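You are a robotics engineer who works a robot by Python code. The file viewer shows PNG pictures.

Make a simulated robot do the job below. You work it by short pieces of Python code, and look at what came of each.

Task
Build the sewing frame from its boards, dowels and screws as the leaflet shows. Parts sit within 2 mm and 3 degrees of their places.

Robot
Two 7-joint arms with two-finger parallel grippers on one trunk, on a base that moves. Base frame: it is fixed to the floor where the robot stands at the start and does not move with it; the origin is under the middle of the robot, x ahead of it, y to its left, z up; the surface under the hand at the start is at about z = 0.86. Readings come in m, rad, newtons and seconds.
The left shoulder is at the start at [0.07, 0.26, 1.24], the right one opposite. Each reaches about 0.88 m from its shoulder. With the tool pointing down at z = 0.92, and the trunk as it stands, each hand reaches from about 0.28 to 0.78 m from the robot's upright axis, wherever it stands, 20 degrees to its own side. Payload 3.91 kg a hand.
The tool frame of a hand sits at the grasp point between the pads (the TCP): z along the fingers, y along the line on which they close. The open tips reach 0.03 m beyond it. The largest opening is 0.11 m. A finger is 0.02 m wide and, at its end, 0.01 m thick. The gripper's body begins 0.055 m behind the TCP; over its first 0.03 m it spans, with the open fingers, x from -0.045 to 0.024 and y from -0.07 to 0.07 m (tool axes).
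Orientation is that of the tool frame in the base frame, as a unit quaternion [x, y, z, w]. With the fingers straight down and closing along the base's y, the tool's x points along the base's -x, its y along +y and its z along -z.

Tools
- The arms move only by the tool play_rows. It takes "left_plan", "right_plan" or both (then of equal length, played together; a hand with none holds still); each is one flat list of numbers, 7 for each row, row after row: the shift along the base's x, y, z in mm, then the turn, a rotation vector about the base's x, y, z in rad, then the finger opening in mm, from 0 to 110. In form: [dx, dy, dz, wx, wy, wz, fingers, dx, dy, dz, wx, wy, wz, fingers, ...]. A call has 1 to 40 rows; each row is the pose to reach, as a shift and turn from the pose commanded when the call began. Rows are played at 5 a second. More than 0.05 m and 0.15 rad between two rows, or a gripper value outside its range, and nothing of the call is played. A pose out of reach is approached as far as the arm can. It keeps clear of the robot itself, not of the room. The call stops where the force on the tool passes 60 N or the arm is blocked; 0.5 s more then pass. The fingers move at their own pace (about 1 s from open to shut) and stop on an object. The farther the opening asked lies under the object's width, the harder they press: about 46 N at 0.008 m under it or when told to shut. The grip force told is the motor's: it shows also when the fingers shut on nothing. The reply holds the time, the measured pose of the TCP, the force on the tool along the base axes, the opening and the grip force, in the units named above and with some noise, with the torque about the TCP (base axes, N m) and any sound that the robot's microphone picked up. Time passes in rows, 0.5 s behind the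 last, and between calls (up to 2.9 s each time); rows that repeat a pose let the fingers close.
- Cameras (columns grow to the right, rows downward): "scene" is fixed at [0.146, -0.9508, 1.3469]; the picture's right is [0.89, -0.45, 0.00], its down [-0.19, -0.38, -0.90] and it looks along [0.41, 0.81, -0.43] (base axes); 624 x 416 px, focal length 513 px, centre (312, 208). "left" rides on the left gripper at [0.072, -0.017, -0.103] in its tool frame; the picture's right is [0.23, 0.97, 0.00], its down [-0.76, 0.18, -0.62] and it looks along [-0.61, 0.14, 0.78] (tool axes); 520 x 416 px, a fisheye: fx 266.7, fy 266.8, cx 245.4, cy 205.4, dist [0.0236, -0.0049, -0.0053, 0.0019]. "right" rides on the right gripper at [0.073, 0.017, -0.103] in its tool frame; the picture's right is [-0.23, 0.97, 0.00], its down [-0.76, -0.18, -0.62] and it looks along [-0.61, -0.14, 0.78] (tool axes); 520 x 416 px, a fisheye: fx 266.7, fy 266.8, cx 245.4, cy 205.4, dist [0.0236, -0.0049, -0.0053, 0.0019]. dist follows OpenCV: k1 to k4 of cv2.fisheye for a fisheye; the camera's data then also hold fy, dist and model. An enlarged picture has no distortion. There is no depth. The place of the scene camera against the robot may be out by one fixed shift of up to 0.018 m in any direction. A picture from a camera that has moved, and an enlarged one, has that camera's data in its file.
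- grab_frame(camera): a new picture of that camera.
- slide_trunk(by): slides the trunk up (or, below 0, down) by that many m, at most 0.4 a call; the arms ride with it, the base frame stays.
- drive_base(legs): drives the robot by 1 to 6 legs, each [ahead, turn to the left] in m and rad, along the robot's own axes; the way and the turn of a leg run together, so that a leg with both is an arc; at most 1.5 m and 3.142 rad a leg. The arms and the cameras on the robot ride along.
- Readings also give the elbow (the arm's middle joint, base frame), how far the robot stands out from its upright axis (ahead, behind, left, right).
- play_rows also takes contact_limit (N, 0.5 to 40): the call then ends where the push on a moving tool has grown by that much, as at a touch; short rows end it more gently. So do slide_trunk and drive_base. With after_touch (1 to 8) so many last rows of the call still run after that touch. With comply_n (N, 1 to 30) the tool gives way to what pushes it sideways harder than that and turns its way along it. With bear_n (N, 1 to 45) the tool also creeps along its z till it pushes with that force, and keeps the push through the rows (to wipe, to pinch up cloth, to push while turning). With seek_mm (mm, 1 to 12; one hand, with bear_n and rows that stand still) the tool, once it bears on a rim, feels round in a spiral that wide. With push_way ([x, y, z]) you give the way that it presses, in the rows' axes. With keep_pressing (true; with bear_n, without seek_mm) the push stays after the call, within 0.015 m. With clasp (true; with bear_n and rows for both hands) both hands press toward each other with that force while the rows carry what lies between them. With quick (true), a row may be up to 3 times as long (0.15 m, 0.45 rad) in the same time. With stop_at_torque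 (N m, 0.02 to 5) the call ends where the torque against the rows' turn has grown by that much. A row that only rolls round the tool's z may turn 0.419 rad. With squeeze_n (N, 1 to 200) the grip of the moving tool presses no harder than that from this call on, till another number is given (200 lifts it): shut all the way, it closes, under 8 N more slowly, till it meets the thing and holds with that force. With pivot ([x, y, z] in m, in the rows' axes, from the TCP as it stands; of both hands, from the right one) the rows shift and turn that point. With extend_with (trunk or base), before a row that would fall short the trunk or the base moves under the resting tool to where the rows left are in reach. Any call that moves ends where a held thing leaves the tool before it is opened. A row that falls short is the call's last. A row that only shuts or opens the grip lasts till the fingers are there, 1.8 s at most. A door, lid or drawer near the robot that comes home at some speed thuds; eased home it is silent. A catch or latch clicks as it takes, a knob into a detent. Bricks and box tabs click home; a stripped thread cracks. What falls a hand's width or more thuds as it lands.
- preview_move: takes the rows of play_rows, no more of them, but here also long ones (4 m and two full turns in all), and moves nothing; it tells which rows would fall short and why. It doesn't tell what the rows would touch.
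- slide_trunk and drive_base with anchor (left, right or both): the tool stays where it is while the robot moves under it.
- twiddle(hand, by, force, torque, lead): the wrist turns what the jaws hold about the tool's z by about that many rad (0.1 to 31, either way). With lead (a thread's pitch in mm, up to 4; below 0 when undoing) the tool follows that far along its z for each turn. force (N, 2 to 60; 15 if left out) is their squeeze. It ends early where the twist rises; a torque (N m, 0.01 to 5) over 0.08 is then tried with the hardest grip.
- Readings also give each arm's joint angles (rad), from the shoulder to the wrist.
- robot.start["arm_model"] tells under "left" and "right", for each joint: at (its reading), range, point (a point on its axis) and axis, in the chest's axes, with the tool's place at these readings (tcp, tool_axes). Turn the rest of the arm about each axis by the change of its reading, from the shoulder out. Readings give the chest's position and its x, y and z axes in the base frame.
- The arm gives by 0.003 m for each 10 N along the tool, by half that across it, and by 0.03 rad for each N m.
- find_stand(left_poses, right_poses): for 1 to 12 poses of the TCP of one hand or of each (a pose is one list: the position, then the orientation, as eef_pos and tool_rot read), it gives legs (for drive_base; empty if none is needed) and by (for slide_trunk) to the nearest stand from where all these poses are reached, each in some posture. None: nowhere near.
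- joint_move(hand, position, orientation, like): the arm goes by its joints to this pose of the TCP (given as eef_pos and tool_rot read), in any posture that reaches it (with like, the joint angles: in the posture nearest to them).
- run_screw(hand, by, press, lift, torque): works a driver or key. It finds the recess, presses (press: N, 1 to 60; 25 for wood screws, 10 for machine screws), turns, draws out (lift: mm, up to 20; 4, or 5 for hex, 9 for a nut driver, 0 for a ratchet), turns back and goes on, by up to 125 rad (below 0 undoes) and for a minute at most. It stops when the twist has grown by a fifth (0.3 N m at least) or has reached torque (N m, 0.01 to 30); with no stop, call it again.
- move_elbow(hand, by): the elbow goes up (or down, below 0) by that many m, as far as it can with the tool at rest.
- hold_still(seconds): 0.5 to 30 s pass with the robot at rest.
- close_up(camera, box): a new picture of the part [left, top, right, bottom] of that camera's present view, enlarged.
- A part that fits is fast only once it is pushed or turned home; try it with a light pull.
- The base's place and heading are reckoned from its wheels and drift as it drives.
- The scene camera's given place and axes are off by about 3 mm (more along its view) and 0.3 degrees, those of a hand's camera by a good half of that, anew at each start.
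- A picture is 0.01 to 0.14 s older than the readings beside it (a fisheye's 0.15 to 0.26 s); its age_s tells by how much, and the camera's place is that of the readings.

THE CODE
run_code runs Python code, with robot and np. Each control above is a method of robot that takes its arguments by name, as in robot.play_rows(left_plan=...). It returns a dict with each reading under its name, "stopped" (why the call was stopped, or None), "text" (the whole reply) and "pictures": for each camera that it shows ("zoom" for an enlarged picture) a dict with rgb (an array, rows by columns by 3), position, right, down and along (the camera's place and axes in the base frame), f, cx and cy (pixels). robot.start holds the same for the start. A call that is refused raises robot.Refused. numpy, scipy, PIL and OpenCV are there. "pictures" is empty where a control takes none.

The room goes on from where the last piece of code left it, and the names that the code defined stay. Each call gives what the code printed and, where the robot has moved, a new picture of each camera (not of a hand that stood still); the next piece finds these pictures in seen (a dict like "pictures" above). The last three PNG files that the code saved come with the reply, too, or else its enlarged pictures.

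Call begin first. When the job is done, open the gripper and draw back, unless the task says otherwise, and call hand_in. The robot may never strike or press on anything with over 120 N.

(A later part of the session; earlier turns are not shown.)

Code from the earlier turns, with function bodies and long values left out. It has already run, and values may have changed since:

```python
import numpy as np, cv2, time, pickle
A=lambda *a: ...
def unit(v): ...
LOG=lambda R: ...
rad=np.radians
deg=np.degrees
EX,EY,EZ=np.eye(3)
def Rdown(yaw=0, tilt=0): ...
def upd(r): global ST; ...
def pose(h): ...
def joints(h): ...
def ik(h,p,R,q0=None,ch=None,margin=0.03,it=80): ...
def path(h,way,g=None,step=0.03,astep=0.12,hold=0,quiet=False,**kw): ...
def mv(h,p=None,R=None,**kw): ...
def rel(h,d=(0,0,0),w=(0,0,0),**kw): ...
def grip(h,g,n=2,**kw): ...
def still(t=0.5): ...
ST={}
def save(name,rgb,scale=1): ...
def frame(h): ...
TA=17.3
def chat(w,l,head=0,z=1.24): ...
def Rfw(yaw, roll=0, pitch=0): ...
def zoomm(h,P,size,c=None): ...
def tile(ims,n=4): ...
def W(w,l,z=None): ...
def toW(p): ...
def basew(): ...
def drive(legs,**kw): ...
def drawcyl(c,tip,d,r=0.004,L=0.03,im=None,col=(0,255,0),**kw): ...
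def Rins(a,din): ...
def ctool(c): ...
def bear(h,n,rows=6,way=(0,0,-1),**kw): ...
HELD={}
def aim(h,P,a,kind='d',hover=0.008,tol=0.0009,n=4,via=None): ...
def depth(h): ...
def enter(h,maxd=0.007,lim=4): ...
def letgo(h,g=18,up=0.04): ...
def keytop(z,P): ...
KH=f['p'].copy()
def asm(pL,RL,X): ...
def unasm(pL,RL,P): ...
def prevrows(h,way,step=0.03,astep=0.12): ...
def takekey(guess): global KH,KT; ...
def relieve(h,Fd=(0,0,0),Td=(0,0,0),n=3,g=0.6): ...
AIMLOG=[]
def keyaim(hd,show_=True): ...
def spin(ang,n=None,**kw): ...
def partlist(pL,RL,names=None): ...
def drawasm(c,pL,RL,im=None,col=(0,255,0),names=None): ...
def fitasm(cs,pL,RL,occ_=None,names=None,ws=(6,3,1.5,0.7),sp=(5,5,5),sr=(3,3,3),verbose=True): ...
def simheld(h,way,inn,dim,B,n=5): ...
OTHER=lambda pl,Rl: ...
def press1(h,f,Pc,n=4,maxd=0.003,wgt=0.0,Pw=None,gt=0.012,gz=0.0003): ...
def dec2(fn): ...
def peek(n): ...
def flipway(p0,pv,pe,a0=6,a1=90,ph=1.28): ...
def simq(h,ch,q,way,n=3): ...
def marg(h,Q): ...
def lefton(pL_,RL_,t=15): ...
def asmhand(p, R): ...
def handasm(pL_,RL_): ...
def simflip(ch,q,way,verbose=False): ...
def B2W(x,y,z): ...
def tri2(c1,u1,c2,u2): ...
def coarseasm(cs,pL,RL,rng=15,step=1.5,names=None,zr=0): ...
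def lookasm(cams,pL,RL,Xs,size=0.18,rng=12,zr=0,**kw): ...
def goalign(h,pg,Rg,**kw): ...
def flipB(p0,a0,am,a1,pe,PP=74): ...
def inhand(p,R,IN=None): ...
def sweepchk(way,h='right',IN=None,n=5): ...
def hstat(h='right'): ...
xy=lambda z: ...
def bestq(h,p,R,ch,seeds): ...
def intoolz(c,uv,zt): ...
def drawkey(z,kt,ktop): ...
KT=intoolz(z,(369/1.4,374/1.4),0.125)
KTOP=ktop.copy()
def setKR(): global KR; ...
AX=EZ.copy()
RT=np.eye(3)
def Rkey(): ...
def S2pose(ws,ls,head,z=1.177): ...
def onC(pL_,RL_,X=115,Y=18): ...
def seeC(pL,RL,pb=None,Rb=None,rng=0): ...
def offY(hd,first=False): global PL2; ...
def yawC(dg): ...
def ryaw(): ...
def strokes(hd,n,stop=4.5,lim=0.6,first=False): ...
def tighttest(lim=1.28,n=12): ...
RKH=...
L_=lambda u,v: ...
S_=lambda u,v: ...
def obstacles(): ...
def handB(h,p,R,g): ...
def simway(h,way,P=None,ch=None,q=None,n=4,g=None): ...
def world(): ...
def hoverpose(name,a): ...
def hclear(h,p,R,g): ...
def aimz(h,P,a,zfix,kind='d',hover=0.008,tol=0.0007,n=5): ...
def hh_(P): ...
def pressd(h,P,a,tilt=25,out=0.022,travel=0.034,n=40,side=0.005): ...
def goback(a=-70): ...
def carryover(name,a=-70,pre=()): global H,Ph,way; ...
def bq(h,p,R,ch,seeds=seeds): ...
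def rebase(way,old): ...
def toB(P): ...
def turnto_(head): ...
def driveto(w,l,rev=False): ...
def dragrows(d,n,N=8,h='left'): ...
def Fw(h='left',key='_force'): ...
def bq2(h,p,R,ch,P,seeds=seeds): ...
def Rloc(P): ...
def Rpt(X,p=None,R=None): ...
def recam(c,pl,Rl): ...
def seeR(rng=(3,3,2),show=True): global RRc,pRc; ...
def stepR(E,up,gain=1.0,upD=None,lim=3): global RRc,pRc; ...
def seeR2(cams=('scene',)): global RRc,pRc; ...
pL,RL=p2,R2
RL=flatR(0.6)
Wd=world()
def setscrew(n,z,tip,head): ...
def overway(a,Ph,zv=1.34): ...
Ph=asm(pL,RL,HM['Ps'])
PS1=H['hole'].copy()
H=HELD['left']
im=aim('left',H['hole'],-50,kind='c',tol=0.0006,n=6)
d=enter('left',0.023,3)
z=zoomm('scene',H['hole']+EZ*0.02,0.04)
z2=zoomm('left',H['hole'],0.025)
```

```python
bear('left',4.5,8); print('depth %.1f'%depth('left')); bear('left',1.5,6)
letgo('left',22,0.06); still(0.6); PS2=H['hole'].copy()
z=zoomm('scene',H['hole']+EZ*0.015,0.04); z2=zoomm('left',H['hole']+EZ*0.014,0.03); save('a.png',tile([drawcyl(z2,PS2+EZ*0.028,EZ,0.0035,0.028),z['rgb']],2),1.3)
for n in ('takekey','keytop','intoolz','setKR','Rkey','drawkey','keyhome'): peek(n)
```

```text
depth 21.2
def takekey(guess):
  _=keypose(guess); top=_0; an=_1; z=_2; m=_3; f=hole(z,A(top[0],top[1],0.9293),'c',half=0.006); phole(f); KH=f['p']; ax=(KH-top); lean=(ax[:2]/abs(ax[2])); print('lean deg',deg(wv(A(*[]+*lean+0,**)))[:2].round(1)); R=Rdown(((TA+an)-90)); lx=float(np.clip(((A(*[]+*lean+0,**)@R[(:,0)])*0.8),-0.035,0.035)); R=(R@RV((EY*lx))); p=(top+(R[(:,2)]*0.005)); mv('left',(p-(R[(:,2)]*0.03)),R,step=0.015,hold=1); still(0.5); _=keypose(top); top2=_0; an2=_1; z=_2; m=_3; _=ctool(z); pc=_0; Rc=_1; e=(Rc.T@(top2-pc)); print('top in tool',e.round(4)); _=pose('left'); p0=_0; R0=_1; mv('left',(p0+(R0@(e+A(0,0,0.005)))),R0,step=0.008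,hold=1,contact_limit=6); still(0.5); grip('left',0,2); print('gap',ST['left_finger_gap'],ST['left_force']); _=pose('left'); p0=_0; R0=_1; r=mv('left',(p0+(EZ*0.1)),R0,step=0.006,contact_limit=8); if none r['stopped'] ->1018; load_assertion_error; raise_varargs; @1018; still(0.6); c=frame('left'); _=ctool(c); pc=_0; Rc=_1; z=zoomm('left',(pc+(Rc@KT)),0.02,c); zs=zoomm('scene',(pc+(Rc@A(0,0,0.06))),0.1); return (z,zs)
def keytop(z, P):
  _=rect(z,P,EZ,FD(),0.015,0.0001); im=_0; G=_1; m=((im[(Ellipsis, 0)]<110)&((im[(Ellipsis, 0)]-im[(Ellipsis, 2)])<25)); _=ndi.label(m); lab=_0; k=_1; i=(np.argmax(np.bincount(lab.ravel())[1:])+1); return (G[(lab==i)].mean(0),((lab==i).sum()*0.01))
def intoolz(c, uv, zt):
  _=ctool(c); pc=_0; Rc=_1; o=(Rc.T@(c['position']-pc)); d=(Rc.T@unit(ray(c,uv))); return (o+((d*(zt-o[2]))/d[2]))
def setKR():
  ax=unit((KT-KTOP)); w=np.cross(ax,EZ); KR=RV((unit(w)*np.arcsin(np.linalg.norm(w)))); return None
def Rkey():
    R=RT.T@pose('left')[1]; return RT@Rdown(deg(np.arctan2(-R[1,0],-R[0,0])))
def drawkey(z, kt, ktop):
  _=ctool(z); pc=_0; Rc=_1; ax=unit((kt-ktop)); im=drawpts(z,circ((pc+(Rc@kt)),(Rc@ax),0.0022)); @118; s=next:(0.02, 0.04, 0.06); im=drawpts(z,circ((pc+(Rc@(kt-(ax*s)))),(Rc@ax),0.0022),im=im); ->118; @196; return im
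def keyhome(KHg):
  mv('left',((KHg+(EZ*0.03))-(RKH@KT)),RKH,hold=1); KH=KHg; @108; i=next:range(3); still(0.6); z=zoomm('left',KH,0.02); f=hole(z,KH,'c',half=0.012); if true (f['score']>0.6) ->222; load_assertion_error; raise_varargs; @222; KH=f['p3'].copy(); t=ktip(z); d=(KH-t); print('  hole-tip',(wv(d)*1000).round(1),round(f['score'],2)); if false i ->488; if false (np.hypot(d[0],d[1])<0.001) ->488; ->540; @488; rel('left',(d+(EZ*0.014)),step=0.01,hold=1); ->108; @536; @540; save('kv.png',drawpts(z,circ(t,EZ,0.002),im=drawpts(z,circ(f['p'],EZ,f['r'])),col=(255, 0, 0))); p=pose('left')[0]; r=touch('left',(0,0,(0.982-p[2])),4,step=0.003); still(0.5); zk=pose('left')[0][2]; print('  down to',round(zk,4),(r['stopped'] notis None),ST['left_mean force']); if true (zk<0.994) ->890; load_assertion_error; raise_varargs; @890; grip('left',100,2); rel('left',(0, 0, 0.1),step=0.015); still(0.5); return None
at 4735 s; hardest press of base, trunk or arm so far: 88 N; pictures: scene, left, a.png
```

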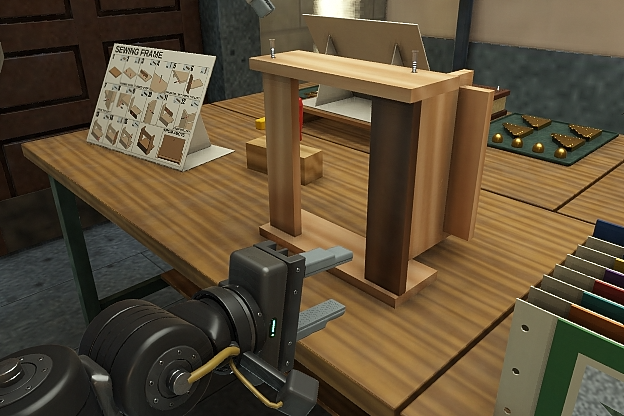

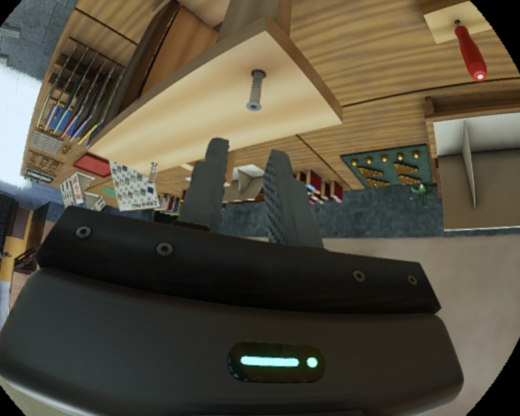

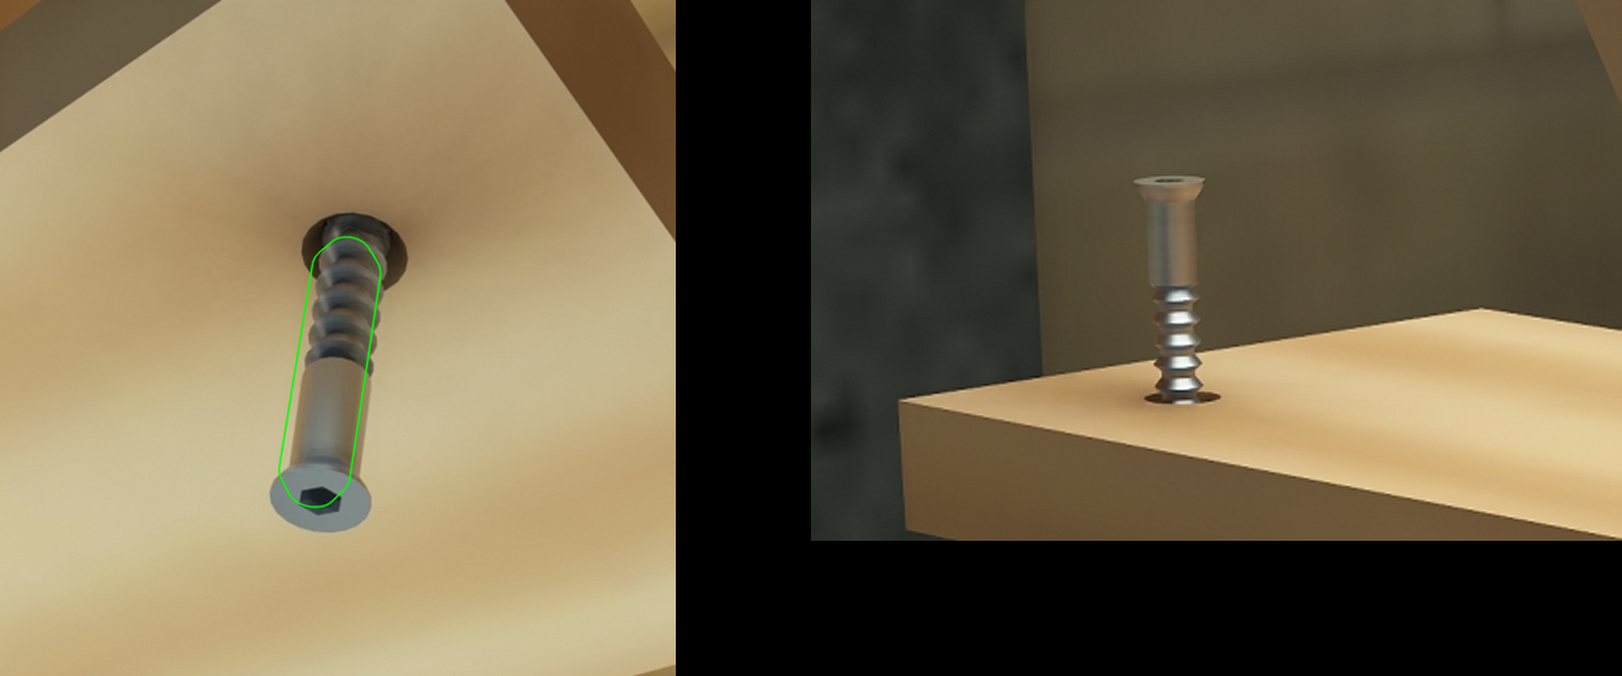

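```python
for n in ('keycentre','seat','turnto','backstroke','headfit2','sunk'): peek(n)
```

```text
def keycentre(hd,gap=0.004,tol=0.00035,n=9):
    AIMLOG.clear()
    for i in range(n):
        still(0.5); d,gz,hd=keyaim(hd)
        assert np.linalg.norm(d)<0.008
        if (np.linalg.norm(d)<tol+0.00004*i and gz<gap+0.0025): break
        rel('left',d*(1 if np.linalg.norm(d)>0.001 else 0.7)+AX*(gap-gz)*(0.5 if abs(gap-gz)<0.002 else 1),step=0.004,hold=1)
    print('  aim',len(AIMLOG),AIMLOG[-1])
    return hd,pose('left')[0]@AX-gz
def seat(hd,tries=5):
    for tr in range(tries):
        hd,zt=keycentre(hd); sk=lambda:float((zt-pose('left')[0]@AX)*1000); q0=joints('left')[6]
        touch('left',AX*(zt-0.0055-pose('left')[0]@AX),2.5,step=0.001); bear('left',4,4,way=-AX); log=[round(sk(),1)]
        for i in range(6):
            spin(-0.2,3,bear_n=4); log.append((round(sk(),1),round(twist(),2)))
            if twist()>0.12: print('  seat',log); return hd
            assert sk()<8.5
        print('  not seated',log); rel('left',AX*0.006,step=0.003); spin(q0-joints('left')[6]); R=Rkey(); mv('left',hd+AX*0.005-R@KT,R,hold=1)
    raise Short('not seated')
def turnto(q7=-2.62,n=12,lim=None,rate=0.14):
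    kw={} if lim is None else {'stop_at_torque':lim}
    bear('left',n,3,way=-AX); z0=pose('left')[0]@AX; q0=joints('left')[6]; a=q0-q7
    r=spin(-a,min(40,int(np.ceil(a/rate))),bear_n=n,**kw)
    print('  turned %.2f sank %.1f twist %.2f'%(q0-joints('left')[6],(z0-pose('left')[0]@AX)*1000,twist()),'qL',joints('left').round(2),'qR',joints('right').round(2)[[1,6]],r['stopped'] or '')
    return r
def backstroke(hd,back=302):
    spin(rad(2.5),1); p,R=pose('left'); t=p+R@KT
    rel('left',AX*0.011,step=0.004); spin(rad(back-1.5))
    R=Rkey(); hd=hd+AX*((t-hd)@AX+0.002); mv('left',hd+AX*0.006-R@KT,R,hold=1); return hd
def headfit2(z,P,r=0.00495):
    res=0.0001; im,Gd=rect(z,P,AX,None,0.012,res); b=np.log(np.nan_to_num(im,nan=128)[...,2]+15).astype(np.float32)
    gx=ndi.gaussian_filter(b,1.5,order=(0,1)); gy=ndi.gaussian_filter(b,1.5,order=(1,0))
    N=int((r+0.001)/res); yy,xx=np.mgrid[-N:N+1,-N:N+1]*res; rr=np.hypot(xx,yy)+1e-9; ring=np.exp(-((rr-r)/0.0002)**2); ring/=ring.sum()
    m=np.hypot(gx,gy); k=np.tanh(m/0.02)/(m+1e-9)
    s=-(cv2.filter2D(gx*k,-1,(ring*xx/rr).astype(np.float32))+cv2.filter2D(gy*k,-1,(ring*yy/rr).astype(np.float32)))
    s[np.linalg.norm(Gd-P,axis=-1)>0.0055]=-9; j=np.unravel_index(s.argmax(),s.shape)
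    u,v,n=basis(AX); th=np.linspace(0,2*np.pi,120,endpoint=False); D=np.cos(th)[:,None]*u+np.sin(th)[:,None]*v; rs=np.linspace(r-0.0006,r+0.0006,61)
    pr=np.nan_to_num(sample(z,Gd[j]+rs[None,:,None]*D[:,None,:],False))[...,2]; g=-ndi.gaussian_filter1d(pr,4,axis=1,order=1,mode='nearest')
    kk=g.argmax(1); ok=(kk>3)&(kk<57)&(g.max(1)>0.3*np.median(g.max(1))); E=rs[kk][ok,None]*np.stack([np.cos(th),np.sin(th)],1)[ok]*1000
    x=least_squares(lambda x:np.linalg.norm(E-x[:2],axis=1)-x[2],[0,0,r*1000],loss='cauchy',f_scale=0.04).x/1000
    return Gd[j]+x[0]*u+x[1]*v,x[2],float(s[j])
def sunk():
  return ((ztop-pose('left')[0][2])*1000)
at 4735 s; hardest press of base, trunk or arm so far: 88 N; pictures: none, as the robot has not moved
```

```python
for n in ('strokes','finish','tighttest','spin','twist','relieve','ktip','keyaim','headfit'): peek(n)
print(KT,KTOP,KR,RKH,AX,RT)
```

```text
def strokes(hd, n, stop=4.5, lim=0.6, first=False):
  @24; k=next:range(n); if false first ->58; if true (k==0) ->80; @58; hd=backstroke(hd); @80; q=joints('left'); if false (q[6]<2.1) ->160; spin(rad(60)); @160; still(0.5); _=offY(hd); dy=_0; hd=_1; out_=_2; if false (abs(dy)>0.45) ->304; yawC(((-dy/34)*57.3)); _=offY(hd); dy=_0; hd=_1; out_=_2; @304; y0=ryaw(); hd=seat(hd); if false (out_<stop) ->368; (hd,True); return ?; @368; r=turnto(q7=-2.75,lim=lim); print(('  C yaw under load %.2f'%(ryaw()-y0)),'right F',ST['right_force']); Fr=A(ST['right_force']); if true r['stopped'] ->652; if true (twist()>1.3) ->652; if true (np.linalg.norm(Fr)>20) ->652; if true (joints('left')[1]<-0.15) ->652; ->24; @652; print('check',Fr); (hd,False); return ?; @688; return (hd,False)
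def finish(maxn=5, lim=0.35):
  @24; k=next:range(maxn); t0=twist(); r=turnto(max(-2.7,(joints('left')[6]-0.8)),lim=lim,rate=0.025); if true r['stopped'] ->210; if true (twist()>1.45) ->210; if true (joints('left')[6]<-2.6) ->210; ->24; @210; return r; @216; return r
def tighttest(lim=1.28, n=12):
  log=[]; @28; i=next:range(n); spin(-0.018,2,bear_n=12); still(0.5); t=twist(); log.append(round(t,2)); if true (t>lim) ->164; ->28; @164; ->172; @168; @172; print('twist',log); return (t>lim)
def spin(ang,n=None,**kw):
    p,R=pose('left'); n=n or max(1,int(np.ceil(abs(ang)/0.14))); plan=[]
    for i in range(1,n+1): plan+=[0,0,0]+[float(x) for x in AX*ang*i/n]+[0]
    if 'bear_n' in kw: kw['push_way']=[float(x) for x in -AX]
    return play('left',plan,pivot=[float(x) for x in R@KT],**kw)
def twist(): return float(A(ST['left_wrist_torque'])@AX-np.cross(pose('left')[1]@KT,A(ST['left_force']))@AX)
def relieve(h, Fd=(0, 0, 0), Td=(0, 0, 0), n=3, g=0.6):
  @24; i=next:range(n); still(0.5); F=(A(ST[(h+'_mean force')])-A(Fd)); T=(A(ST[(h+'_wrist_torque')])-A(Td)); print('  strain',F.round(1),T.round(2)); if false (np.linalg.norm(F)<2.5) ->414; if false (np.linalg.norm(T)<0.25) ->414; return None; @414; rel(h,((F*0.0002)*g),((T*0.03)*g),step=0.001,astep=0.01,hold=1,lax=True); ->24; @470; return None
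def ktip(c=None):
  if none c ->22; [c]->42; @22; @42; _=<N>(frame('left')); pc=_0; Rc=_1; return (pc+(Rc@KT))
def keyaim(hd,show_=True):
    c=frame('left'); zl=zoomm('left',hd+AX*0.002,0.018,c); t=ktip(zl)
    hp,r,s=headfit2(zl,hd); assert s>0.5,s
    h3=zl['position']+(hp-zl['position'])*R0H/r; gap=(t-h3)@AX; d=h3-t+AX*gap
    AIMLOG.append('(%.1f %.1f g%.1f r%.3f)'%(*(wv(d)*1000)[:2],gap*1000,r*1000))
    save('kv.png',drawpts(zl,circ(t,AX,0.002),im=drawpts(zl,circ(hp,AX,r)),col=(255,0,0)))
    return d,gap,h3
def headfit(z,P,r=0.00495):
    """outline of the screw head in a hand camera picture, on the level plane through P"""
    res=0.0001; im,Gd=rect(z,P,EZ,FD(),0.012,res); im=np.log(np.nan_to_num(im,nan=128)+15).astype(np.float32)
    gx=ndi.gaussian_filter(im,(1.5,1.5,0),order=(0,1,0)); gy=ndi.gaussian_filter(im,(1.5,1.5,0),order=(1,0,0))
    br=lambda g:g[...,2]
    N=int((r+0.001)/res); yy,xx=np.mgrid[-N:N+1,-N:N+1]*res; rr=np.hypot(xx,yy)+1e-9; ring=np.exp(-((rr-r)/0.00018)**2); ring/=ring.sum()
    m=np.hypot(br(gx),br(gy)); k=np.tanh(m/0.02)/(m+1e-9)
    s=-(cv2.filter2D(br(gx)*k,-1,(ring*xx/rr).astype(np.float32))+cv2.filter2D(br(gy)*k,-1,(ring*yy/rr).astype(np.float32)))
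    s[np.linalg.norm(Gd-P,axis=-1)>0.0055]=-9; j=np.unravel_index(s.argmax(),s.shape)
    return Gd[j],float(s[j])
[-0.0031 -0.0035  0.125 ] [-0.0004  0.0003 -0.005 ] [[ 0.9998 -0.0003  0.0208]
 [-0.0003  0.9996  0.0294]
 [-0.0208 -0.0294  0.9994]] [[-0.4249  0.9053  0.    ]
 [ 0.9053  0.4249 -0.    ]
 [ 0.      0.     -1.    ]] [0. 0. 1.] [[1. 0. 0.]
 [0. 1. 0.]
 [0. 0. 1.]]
at 4735 s; hardest press of base, trunk or arm so far: 88 N; pictures: none, as the robot has not moved
```

```python
p0=pose('left')[0]
w_=[(A(p0[0],p0[1],1.35),Rins(-50,H['d'])),(W(0.50,-0.12,1.33),Rdown(TA-60,20))]
simway('left',w_,Wd); t=prevrows('left',w_); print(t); assert t.startswith('every'); path('left',w_)
drive([(0.068,0)]); print(toW(KH).round(4))
w_=[(W(0.58,-0.02,1.22),RKH),(KH+EZ*(1.045-KH[2])+EZ*0.03,RKH),(KH+EZ*(1.045-KH[2]),RKH)]
simway('left',w_,Wd,g=100); t=prevrows('left',w_+[(KH+EZ*(0.985-KH[2]),RKH)]); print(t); assert t.startswith('every')
path('left',w_,g=100); still(0.6); print(joints('left').round(2))
peek('keypose')
```

```text
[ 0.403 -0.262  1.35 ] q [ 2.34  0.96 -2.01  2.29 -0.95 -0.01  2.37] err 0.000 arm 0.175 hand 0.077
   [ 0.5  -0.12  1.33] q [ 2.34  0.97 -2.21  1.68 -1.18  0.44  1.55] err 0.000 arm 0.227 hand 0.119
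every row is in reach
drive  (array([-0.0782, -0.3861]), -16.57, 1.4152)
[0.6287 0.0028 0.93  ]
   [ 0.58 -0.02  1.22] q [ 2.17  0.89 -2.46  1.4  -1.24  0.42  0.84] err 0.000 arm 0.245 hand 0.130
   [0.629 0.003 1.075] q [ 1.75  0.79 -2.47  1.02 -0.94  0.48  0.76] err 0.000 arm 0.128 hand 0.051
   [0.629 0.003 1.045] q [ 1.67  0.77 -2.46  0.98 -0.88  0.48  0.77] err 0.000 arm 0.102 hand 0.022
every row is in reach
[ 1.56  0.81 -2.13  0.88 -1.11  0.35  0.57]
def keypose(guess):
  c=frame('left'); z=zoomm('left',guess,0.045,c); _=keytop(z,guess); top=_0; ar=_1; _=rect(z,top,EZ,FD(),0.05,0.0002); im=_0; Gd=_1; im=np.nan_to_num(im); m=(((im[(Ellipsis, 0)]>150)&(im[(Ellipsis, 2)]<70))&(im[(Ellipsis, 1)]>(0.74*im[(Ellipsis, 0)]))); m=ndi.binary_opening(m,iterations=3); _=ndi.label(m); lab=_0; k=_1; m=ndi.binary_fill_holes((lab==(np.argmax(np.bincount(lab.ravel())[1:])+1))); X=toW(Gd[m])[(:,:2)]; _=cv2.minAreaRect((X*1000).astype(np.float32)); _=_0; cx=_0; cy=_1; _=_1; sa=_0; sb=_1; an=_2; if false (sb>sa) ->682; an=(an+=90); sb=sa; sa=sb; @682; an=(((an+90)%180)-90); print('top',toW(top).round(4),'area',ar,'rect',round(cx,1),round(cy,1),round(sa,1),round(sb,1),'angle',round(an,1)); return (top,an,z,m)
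at 4744 s; hardest press of base, trunk or arm so far: 88 N; pictures: scene, right, left
```

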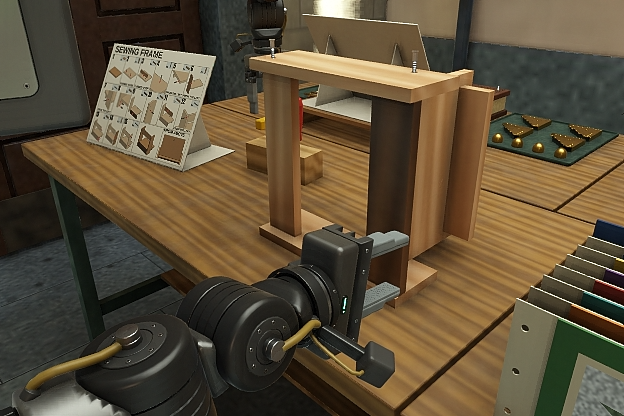

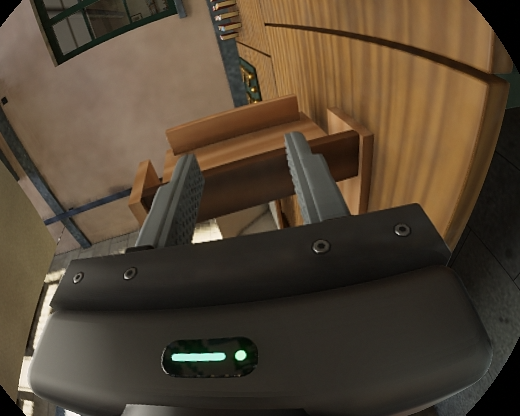

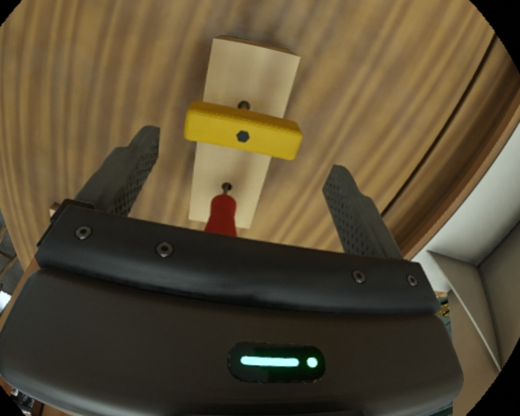

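```python
guess=A(KH[0],KH[1],0.9946)
z,zs=takekey(guess); ZK=z
c=frame('left'); pc,Rc=ctool(c); zt=zoomm('left',pc+Rc@A(0,0,-0.005),0.025,c)
save('a.png',tile([drawkey(z,KT,KTOP),zt['rgb'],zs['rgb']],3),1.2); print(toW(KH).round(4))
```

```text
top [0.6246 0.0063 0.9946] area 46.15 rect 624.7 6.3 71.0 18.9 angle 8.3
hole [0.6252 0.0053 0.9293] by size [0.6253 0.0051 0.9286] dia 10.824 score 0.68 res 0.016
lean deg [ 0.6 -0.8]
top [0.624  0.0083 0.9946] area 45.09 rect 624.0 8.0 69.0 17.9 angle 7.9
top in tool [ 0.0017 -0.0002  0.025 ]
gap 0.0755 [-0.4, 0.1, -0.2]
[0.6252 0.0053 0.9293]
at 4754 s; hardest press of base, trunk or arm so far: 88 N; pictures: scene, left
```

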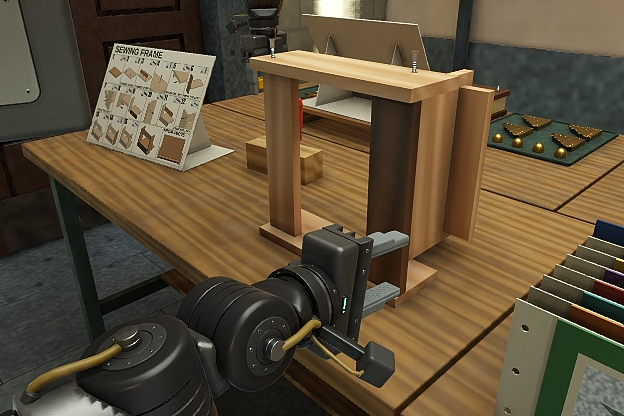

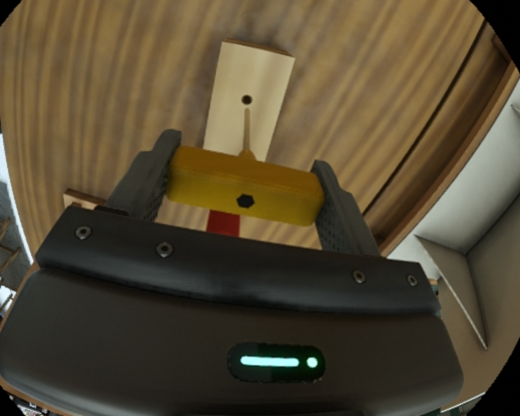

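```python
save('a.png',drawkey(ZK,KT,KTOP),1.5); save('b.png',drawkey(zt,KT,KTOP),1.0)
top,ar=keytop(zt,pc+Rc@A(0,0,-0.005)); print((Rc.T@(top-pc)).round(4),ar)
```

```text
[-0.0015 -0.0001 -0.005 ] 50.660000000000004
at 4754 s; hardest press of base, trunk or arm so far: 88 N; pictures: a.png, b.png
```

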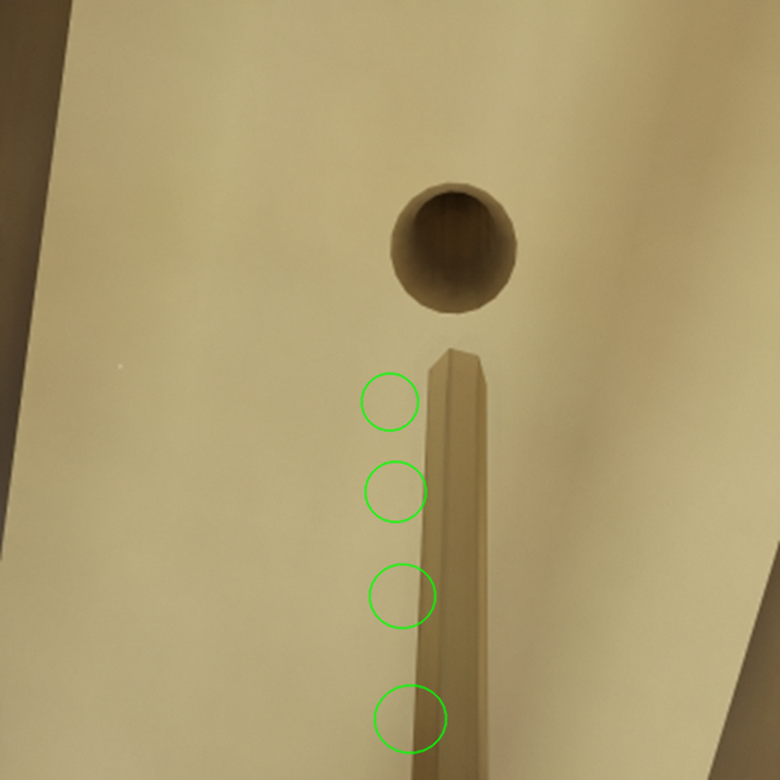

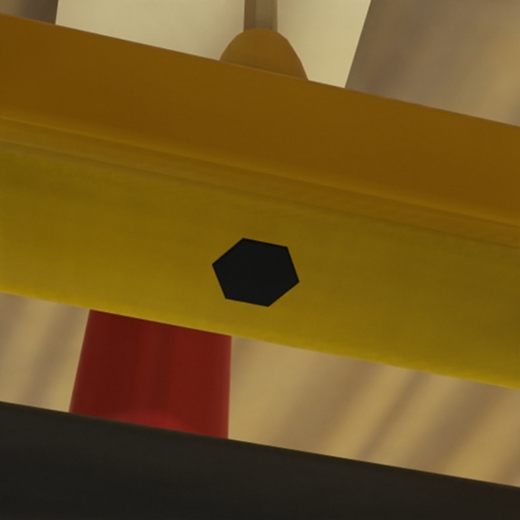

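```python
KT=intoolz(ZK,A(458/1.5,378.5/1.5),0.125); KTOP=Rc.T@(top-pc); setKR(); print(KT.round(4),KTOP.round(4),deg(LOG(KR)).round(2))
peek('Rkey'); RKH0=RKH.copy()
save('a.png',drawkey(ZK,KT,KTOP),1.0)
hP=PS1+EZ*0.029; hC=PS2+EZ*0.029; print(toW(hP).round(4),toW(hC).round(4))
qs=A(2.0,0.5,-1.9,1.5,-1.2,0.3,2.4)
for st in ((-0.078,-0.386,-28),(-0.078,-0.386,-35),(-0.12,-0.37,-30),(-0.14,-0.37,-8),(-0.14,-0.37,0),(-0.17,-0.36,-10)):
    ch=chat(*st,1.415); out=[]
    for hd in (hP,hC):
        R=Rdown(TA+st[2]); o_=[]
        for dz in (0.005,-0.03):
            q,e=ik('left',hd+EZ*dz-R@KT,R,qs,ch); o_.append((q.round(1),round(e,3)))
        out.append(o_)
    print(st); print('   P',out[0]); print('   C',out[1])
```

```text
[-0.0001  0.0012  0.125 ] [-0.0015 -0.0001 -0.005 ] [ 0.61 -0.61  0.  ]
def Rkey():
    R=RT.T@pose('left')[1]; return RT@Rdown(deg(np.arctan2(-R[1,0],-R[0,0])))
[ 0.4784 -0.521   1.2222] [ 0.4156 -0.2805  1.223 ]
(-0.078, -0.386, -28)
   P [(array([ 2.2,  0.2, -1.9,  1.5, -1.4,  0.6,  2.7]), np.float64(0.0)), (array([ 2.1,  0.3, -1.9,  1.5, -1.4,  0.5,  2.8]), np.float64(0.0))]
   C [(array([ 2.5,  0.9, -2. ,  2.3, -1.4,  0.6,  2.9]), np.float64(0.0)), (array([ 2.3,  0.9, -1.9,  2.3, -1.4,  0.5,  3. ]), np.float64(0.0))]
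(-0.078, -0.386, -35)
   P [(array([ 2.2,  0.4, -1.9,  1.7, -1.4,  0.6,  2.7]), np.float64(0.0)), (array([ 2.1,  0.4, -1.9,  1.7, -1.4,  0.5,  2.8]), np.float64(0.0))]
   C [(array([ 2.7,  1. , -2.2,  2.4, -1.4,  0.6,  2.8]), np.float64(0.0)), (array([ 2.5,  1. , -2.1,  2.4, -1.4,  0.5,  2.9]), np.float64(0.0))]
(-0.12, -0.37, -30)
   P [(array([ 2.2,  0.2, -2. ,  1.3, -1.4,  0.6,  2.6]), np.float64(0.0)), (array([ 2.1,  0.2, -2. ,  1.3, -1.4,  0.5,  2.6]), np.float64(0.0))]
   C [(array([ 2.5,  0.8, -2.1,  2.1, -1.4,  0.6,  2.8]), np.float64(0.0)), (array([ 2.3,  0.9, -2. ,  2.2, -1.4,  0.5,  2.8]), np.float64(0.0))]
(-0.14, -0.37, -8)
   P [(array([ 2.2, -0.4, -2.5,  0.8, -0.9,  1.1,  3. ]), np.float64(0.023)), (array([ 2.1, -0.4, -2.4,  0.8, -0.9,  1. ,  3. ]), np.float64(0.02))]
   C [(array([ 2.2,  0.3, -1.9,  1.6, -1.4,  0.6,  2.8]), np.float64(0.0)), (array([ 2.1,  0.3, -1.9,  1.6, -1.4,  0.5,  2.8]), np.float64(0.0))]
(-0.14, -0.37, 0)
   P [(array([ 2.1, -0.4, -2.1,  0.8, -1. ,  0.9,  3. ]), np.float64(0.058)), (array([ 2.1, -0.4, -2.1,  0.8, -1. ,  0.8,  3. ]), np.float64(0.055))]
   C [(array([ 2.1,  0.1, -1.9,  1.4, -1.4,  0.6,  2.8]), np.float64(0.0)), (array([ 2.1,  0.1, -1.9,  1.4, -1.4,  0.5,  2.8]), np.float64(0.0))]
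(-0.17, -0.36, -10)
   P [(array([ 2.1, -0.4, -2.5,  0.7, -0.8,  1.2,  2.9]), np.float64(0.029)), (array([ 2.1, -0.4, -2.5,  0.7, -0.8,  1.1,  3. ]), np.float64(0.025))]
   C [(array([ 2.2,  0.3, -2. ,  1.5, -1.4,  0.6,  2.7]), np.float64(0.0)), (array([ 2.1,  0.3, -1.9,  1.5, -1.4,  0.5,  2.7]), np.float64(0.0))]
at 4754 s; hardest press of base, trunk or arm so far: 88 N; pictures: a.png
```

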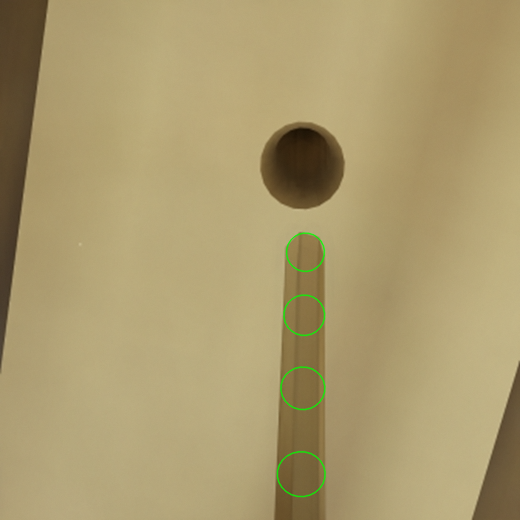

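```python
def Rkey():
    R=pose('left')[1]@KR.T; return Rdown(deg(np.arctan2(-R[1,0],-R[0,0])))@KR
print((Rkey()@unit(KT-KTOP)).round(4))
w_=[(W(0.56,-0.02,1.25),RKH),(W(0.52,-0.08,1.40),RKH)]; simway('left',w_,Wd); t=prevrows('left',w_); print(t); assert t.startswith('every'); path('left',w_)
bh=basew()[1]; w_=[(B2W(0.38,-0.12,1.08),Rfw(bh+28,-90,5))]; t=prevrows('right',w_); print(t); assert t.startswith('every'); path('right',w_)
print(ST['stands out'],toB(A(ST['right_elbow'])).round(2))
drive([(-0.022,0)]); drive([(0,rad(-33-basew()[1]))],contact_limit=10); print(toW(pose('left')[0]).round(3),toW(pose('right')[0]).round(3),toW(A(ST['right_elbow'])).round(2))
still(0.6); pL0=pL.copy(); p2,R2=lookasm(['right'],pL,RL,[(250,40,100)],size=0.2,rng=10)
```

```text
[ 0.  0. -1.]
   [ 0.56 -0.02  1.25] q [ 2.19  0.96 -2.28  1.46 -1.43  0.36  0.82] err 0.000 arm 0.168 hand 0.087
   [ 0.52 -0.08  1.4 ] q [ 2.6   0.72 -2.54  1.57 -1.44  0.7   0.95] err 0.001 arm 0.270 hand 0.217
every row is in reach
every row is in reach
[0.55, 0.284, 0.579, 0.383] [-0.08 -0.32  1.07]
drive  (array([-0.1055, -0.3759]), -16.22, 1.4139)
drive  (array([-0.0981, -0.3743]), -33.53, 1.4147)
[ 0.559 -0.265  1.4  ] [ 0.152 -0.688  1.078] [-0.34 -0.6   1.07]
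  coarse [7.3 1.4 0. ]
  asm shift [-4.1 -1.7  2. ] turn [-0.01 -0.02  0.08] D:128/158 F:265/277 L:46/48 P:43/49 R:9/9 | L [ 0.4481 -0.4207  0.87  ] X [-0.  0.  1.] Y [1.    0.012 0.   ]
at 4763 s; hardest press of base, trunk or arm so far: 88 N; pictures: scene, right, left, a.png
```

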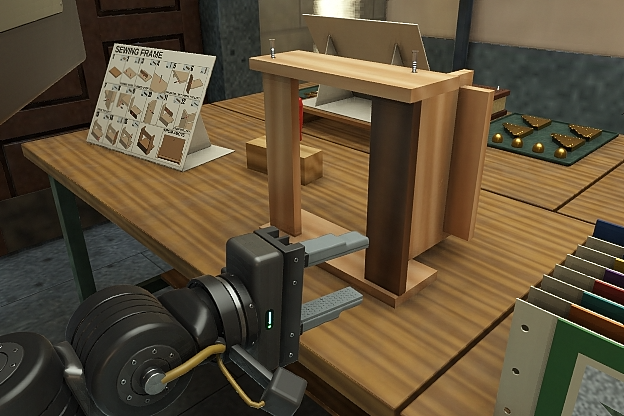

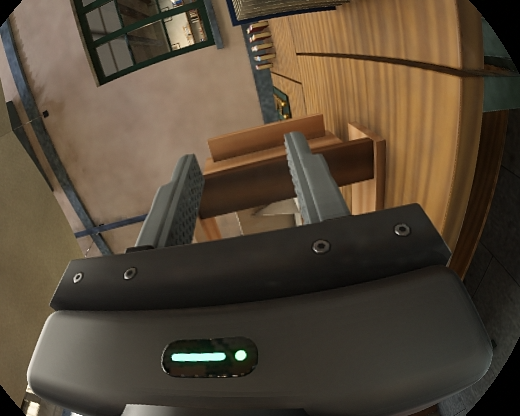

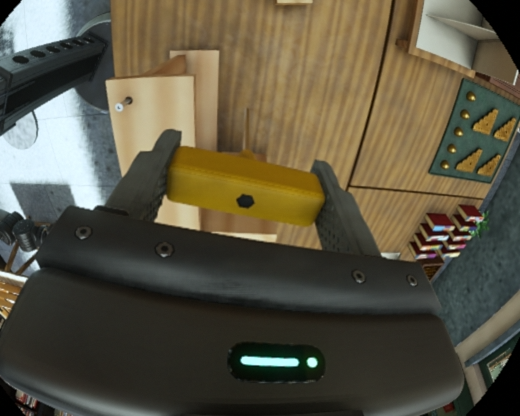

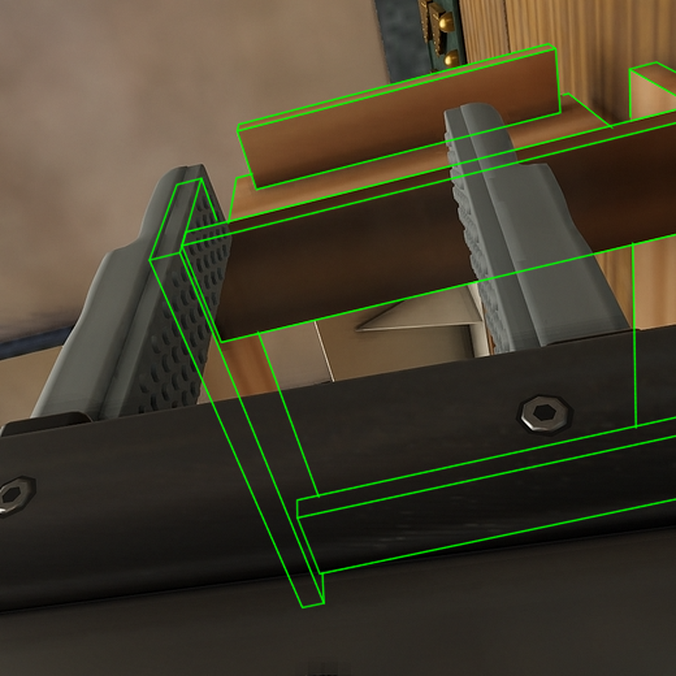

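```python
pL,RL=p2,R2; Wd=world()
Rg=Rfw(10,-90,0); pg=asm(pL,RL,(327,20,135))
w_=[(W(0.24,-0.58,1.15),Rfw(8,-90,2)),(pg-Rg[:,2]*0.075,Rg),(pg,Rg)]
simway('right',w_,Wd,g=50); t=prevrows('right',w_); print(t); assert t.startswith('every')
path('right',w_[:2],g=50); still(0.6); print(joints('right').round(2),toW(A(ST['right_elbow'])).round(2))
p3,R3=lookasm(['right'],pL,RL,[(310,10,110),(200,20,60)],size=0.1,rng=4,zr=3)
c=frame('right'); pc,Rc=ctool(c); print(unasm(p3,R3,pc).round(1),deg(LOG(Rc@Rg.T)).round(2))
```

```text
[ 0.24 -0.58  1.15] q [-0.25 -0.01 -0.49  2.27 -0.28 -0.53 -1.56] err 0.000 arm 0.238 hand 0.121
   [ 0.338 -0.464  1.188] q [-0.2  -0.37 -0.69  2.   -0.09 -0.54 -1.94] err 0.000 arm 0.138 hand 0.028
   [ 0.412 -0.451  1.188] q [ 0.07 -0.37 -0.8   1.75  0.09 -0.47 -1.82] err 0.000 arm 0.064 hand 0.015
every row is in reach
[ 0.11 -0.12 -1.08  1.99  0.39 -0.56 -1.74] [-0.1  -0.61  1.05]
  coarse [ 0.6  0.3 -1.5]
  asm shift [ 0.1 -0.8  0.5] turn [-0.07 -0.09 -0.12] C:143/179 D:143/159 L:85/147 P:14/16 R:304/377 | L [ 0.4489 -0.4211  0.8691] X [-0.002  0.001  1.   ] Y [1.    0.01  0.002]
[328.5 -54.4 123.2] [-0.31 -0.09 -0.15]
at 4767 s; hardest press of base, trunk or arm so far: 88 N; pictures: scene, right, a.png
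```

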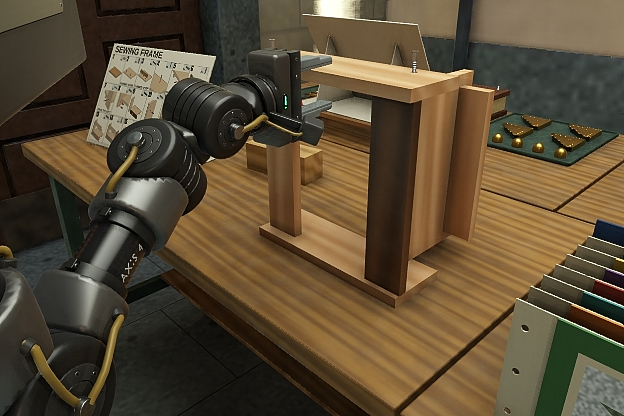

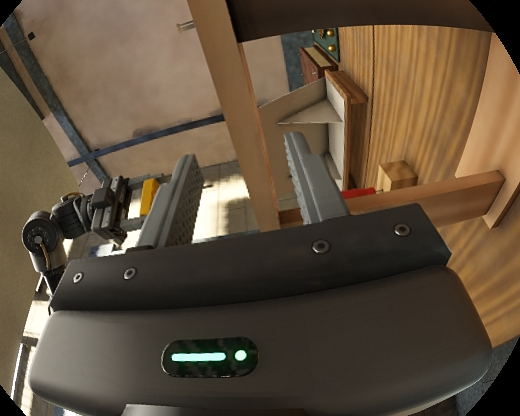

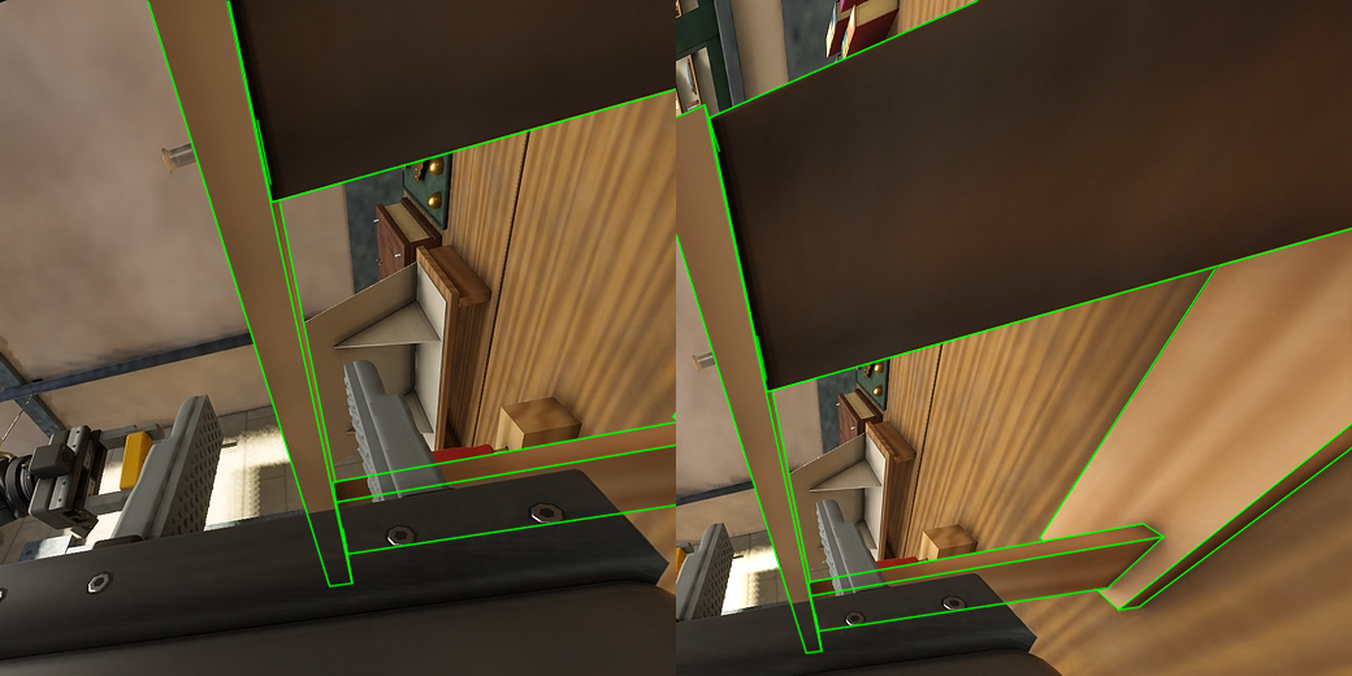

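```python
r=upd(robot.move_elbow(hand='right',by=0.1)); print(joints('right').round(2),toW(A(ST['right_elbow'])).round(2))
still(0.5); pL,RL=p3,R3
r=mv('right',pg-EZ*0.0015,Rg,step=0.008,contact_limit=4,hold=1); print(r['stopped'],joints('right').round(2),toW(A(ST['right_elbow'])).round(2)); assert r['stopped'] is None
still(0.6); p3,R3=lookasm(['right'],pL,RL,[(310,10,110),(200,20,60)],size=0.1,rng=3,zr=3)
c=frame('right'); pc,Rc=ctool(c); u=unasm(p3,R3,pc); print(u.round(1),deg(LOG(Rc@Rg.T)).round(2))
```

```text
[ 0.81 -0.03 -1.9   1.94  1.24 -0.75 -1.4 ] [ 0.06 -0.75  1.15]
None [ 0.9  -0.1  -1.83  1.68  0.96 -0.75 -1.05] [ 0.09 -0.74  1.17]
  coarse [-1.9 -1.   1.5]
  asm shift [0.2 0.9 0.1] turn [ 0.05  0.24 -0.11] C:45/98 D:110/110 L:93/136 R:154/226 | L [ 0.4472 -0.4212  0.8706] X [0.002 0.001 1.   ] Y [ 1.     0.008 -0.002]
[325.   19.5 134.2] [-0.23 -0.09 -0.15]
at 4774 s; hardest press of base, trunk or arm so far: 88 N; pictures: scene, right, a.png
```

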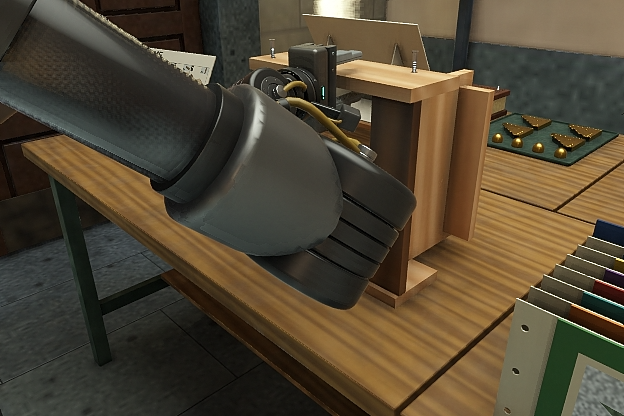

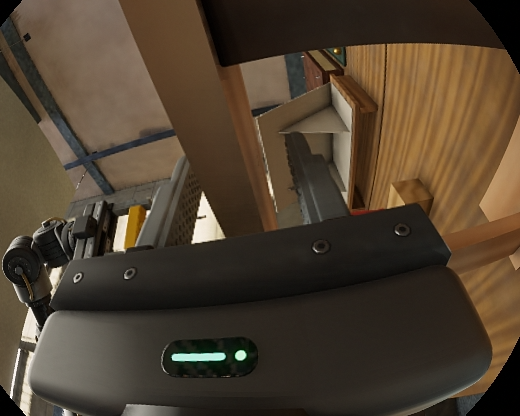

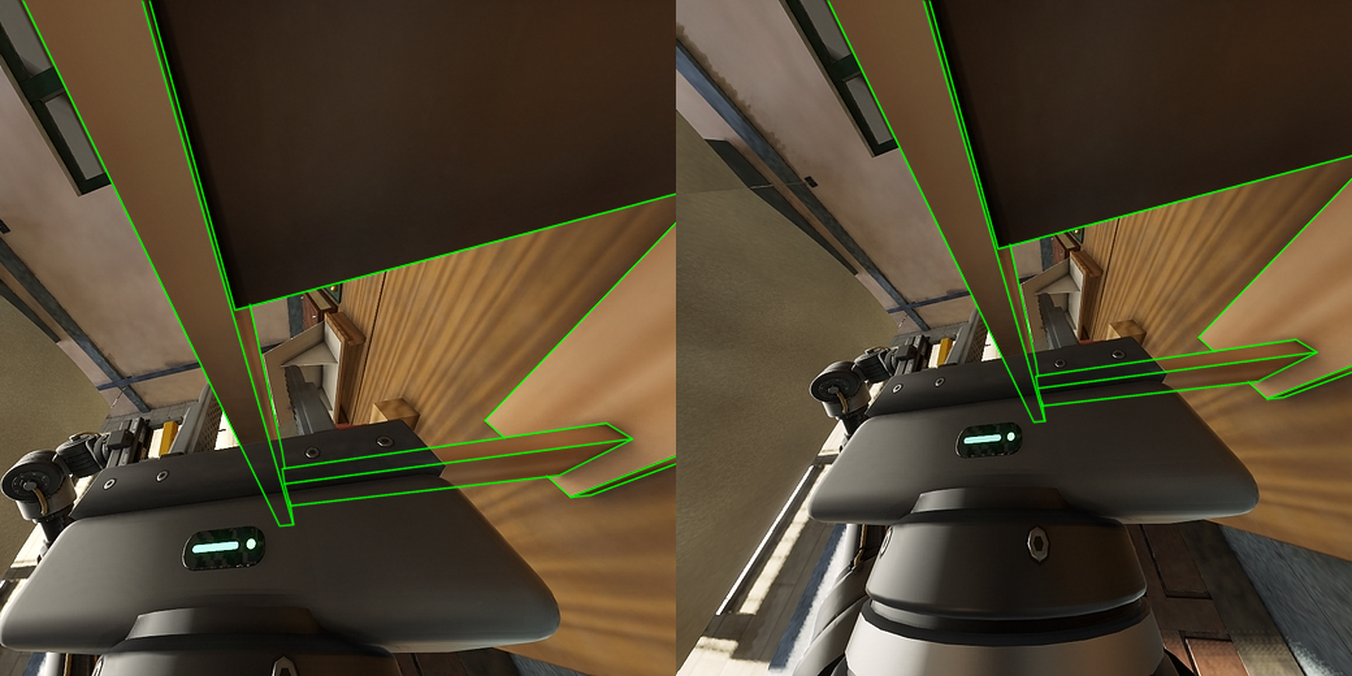

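```python
rel('right',EZ*0.0017,hold=1); grip('right',28,2); grip('right',0,2); still(0.5); print(ST['right_finger_gap'],Fw('right','_mean force'),ST['right_wrist_torque'])
relieve('right')
hP=asm(pL,RL,(336+29,90.9,61)); hP[2]=1.2222
Rk=lambda a:Rdown(TA+a)@KR
w_=[(W(0.52,-0.40,1.40),Rk(-75)),(hP+EZ*0.04-Rk(-60)@KT,Rk(-60)),(hP+EZ*0.012-Rk(-50)@KT,Rk(-50))]
simway('left',w_,Wd); t=prevrows('left',w_); print(t)
```

```text
0.0178 [-0.8 -0.2 -0.1] [0.19, 0.11, -0.07]
  strain [-0.2 -0.2 -0.6] [-0.14  0.03 -0.14]
   [ 0.52 -0.4   1.4 ] q [ 2.44  0.53 -2.28  1.59 -1.37  0.72  1.7 ] err 0.000 arm 0.288 hand 0.173
   [ 0.483 -0.523  1.387] q [ 2.3   0.29 -2.14  1.44 -1.35  0.73  2.14] err 0.000 arm 0.275 hand 0.160
   [ 0.483 -0.523  1.359] q [ 2.24  0.32 -2.1   1.49 -1.34  0.65  2.36] err 0.000 arm 0.247 hand 0.132
every row is in reach
at 4778 s; hardest press of base, trunk or arm so far: 88 N; pictures: scene, right
```

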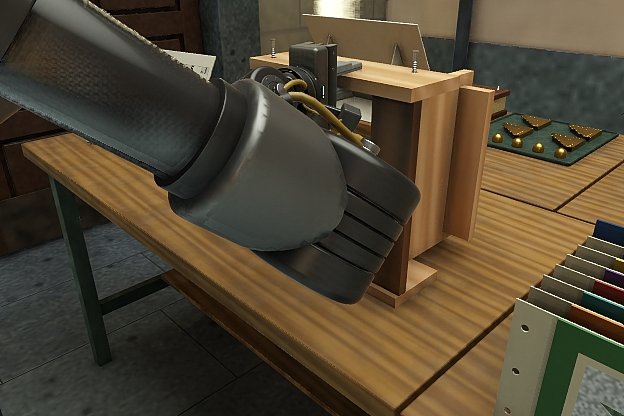

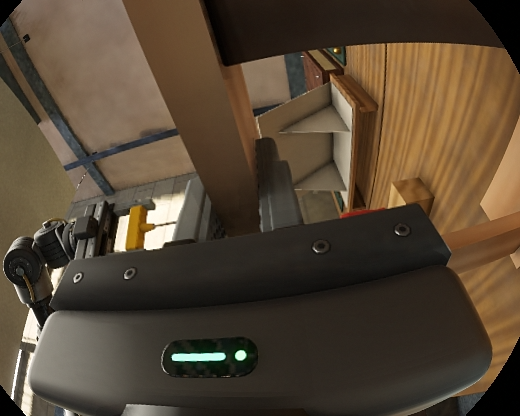

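```python
path('left',w_[:2]); r=path('left',w_[2:],step=0.008,hold=1); print(joints('left').round(2))
q7=joints('left')[6]; spin(2.5-q7); R=Rkey(); mv('left',hP+EZ*0.010-R@KT,R,hold=1); still(0.6)
AIMLOG.clear(); d,gap,hd=keyaim(hP); print(AIMLOG,toW(hd).round(4),joints('left').round(2))
z=zoomm('scene',hP,0.035); save('a.png',z['rgb'])
```

```text
[ 2.26  0.31 -2.14  1.5  -1.29  0.68  2.38]
['(-4.0 3.3 g10.5 r5.003)'] [ 0.4806 -0.5201  1.2223] [ 2.26  0.3  -2.15  1.5  -1.28  0.68  2.5 ]
at 4785 s; hardest press of base, trunk or arm so far: 88 N; pictures: scene, left, kv.png, a.png
```

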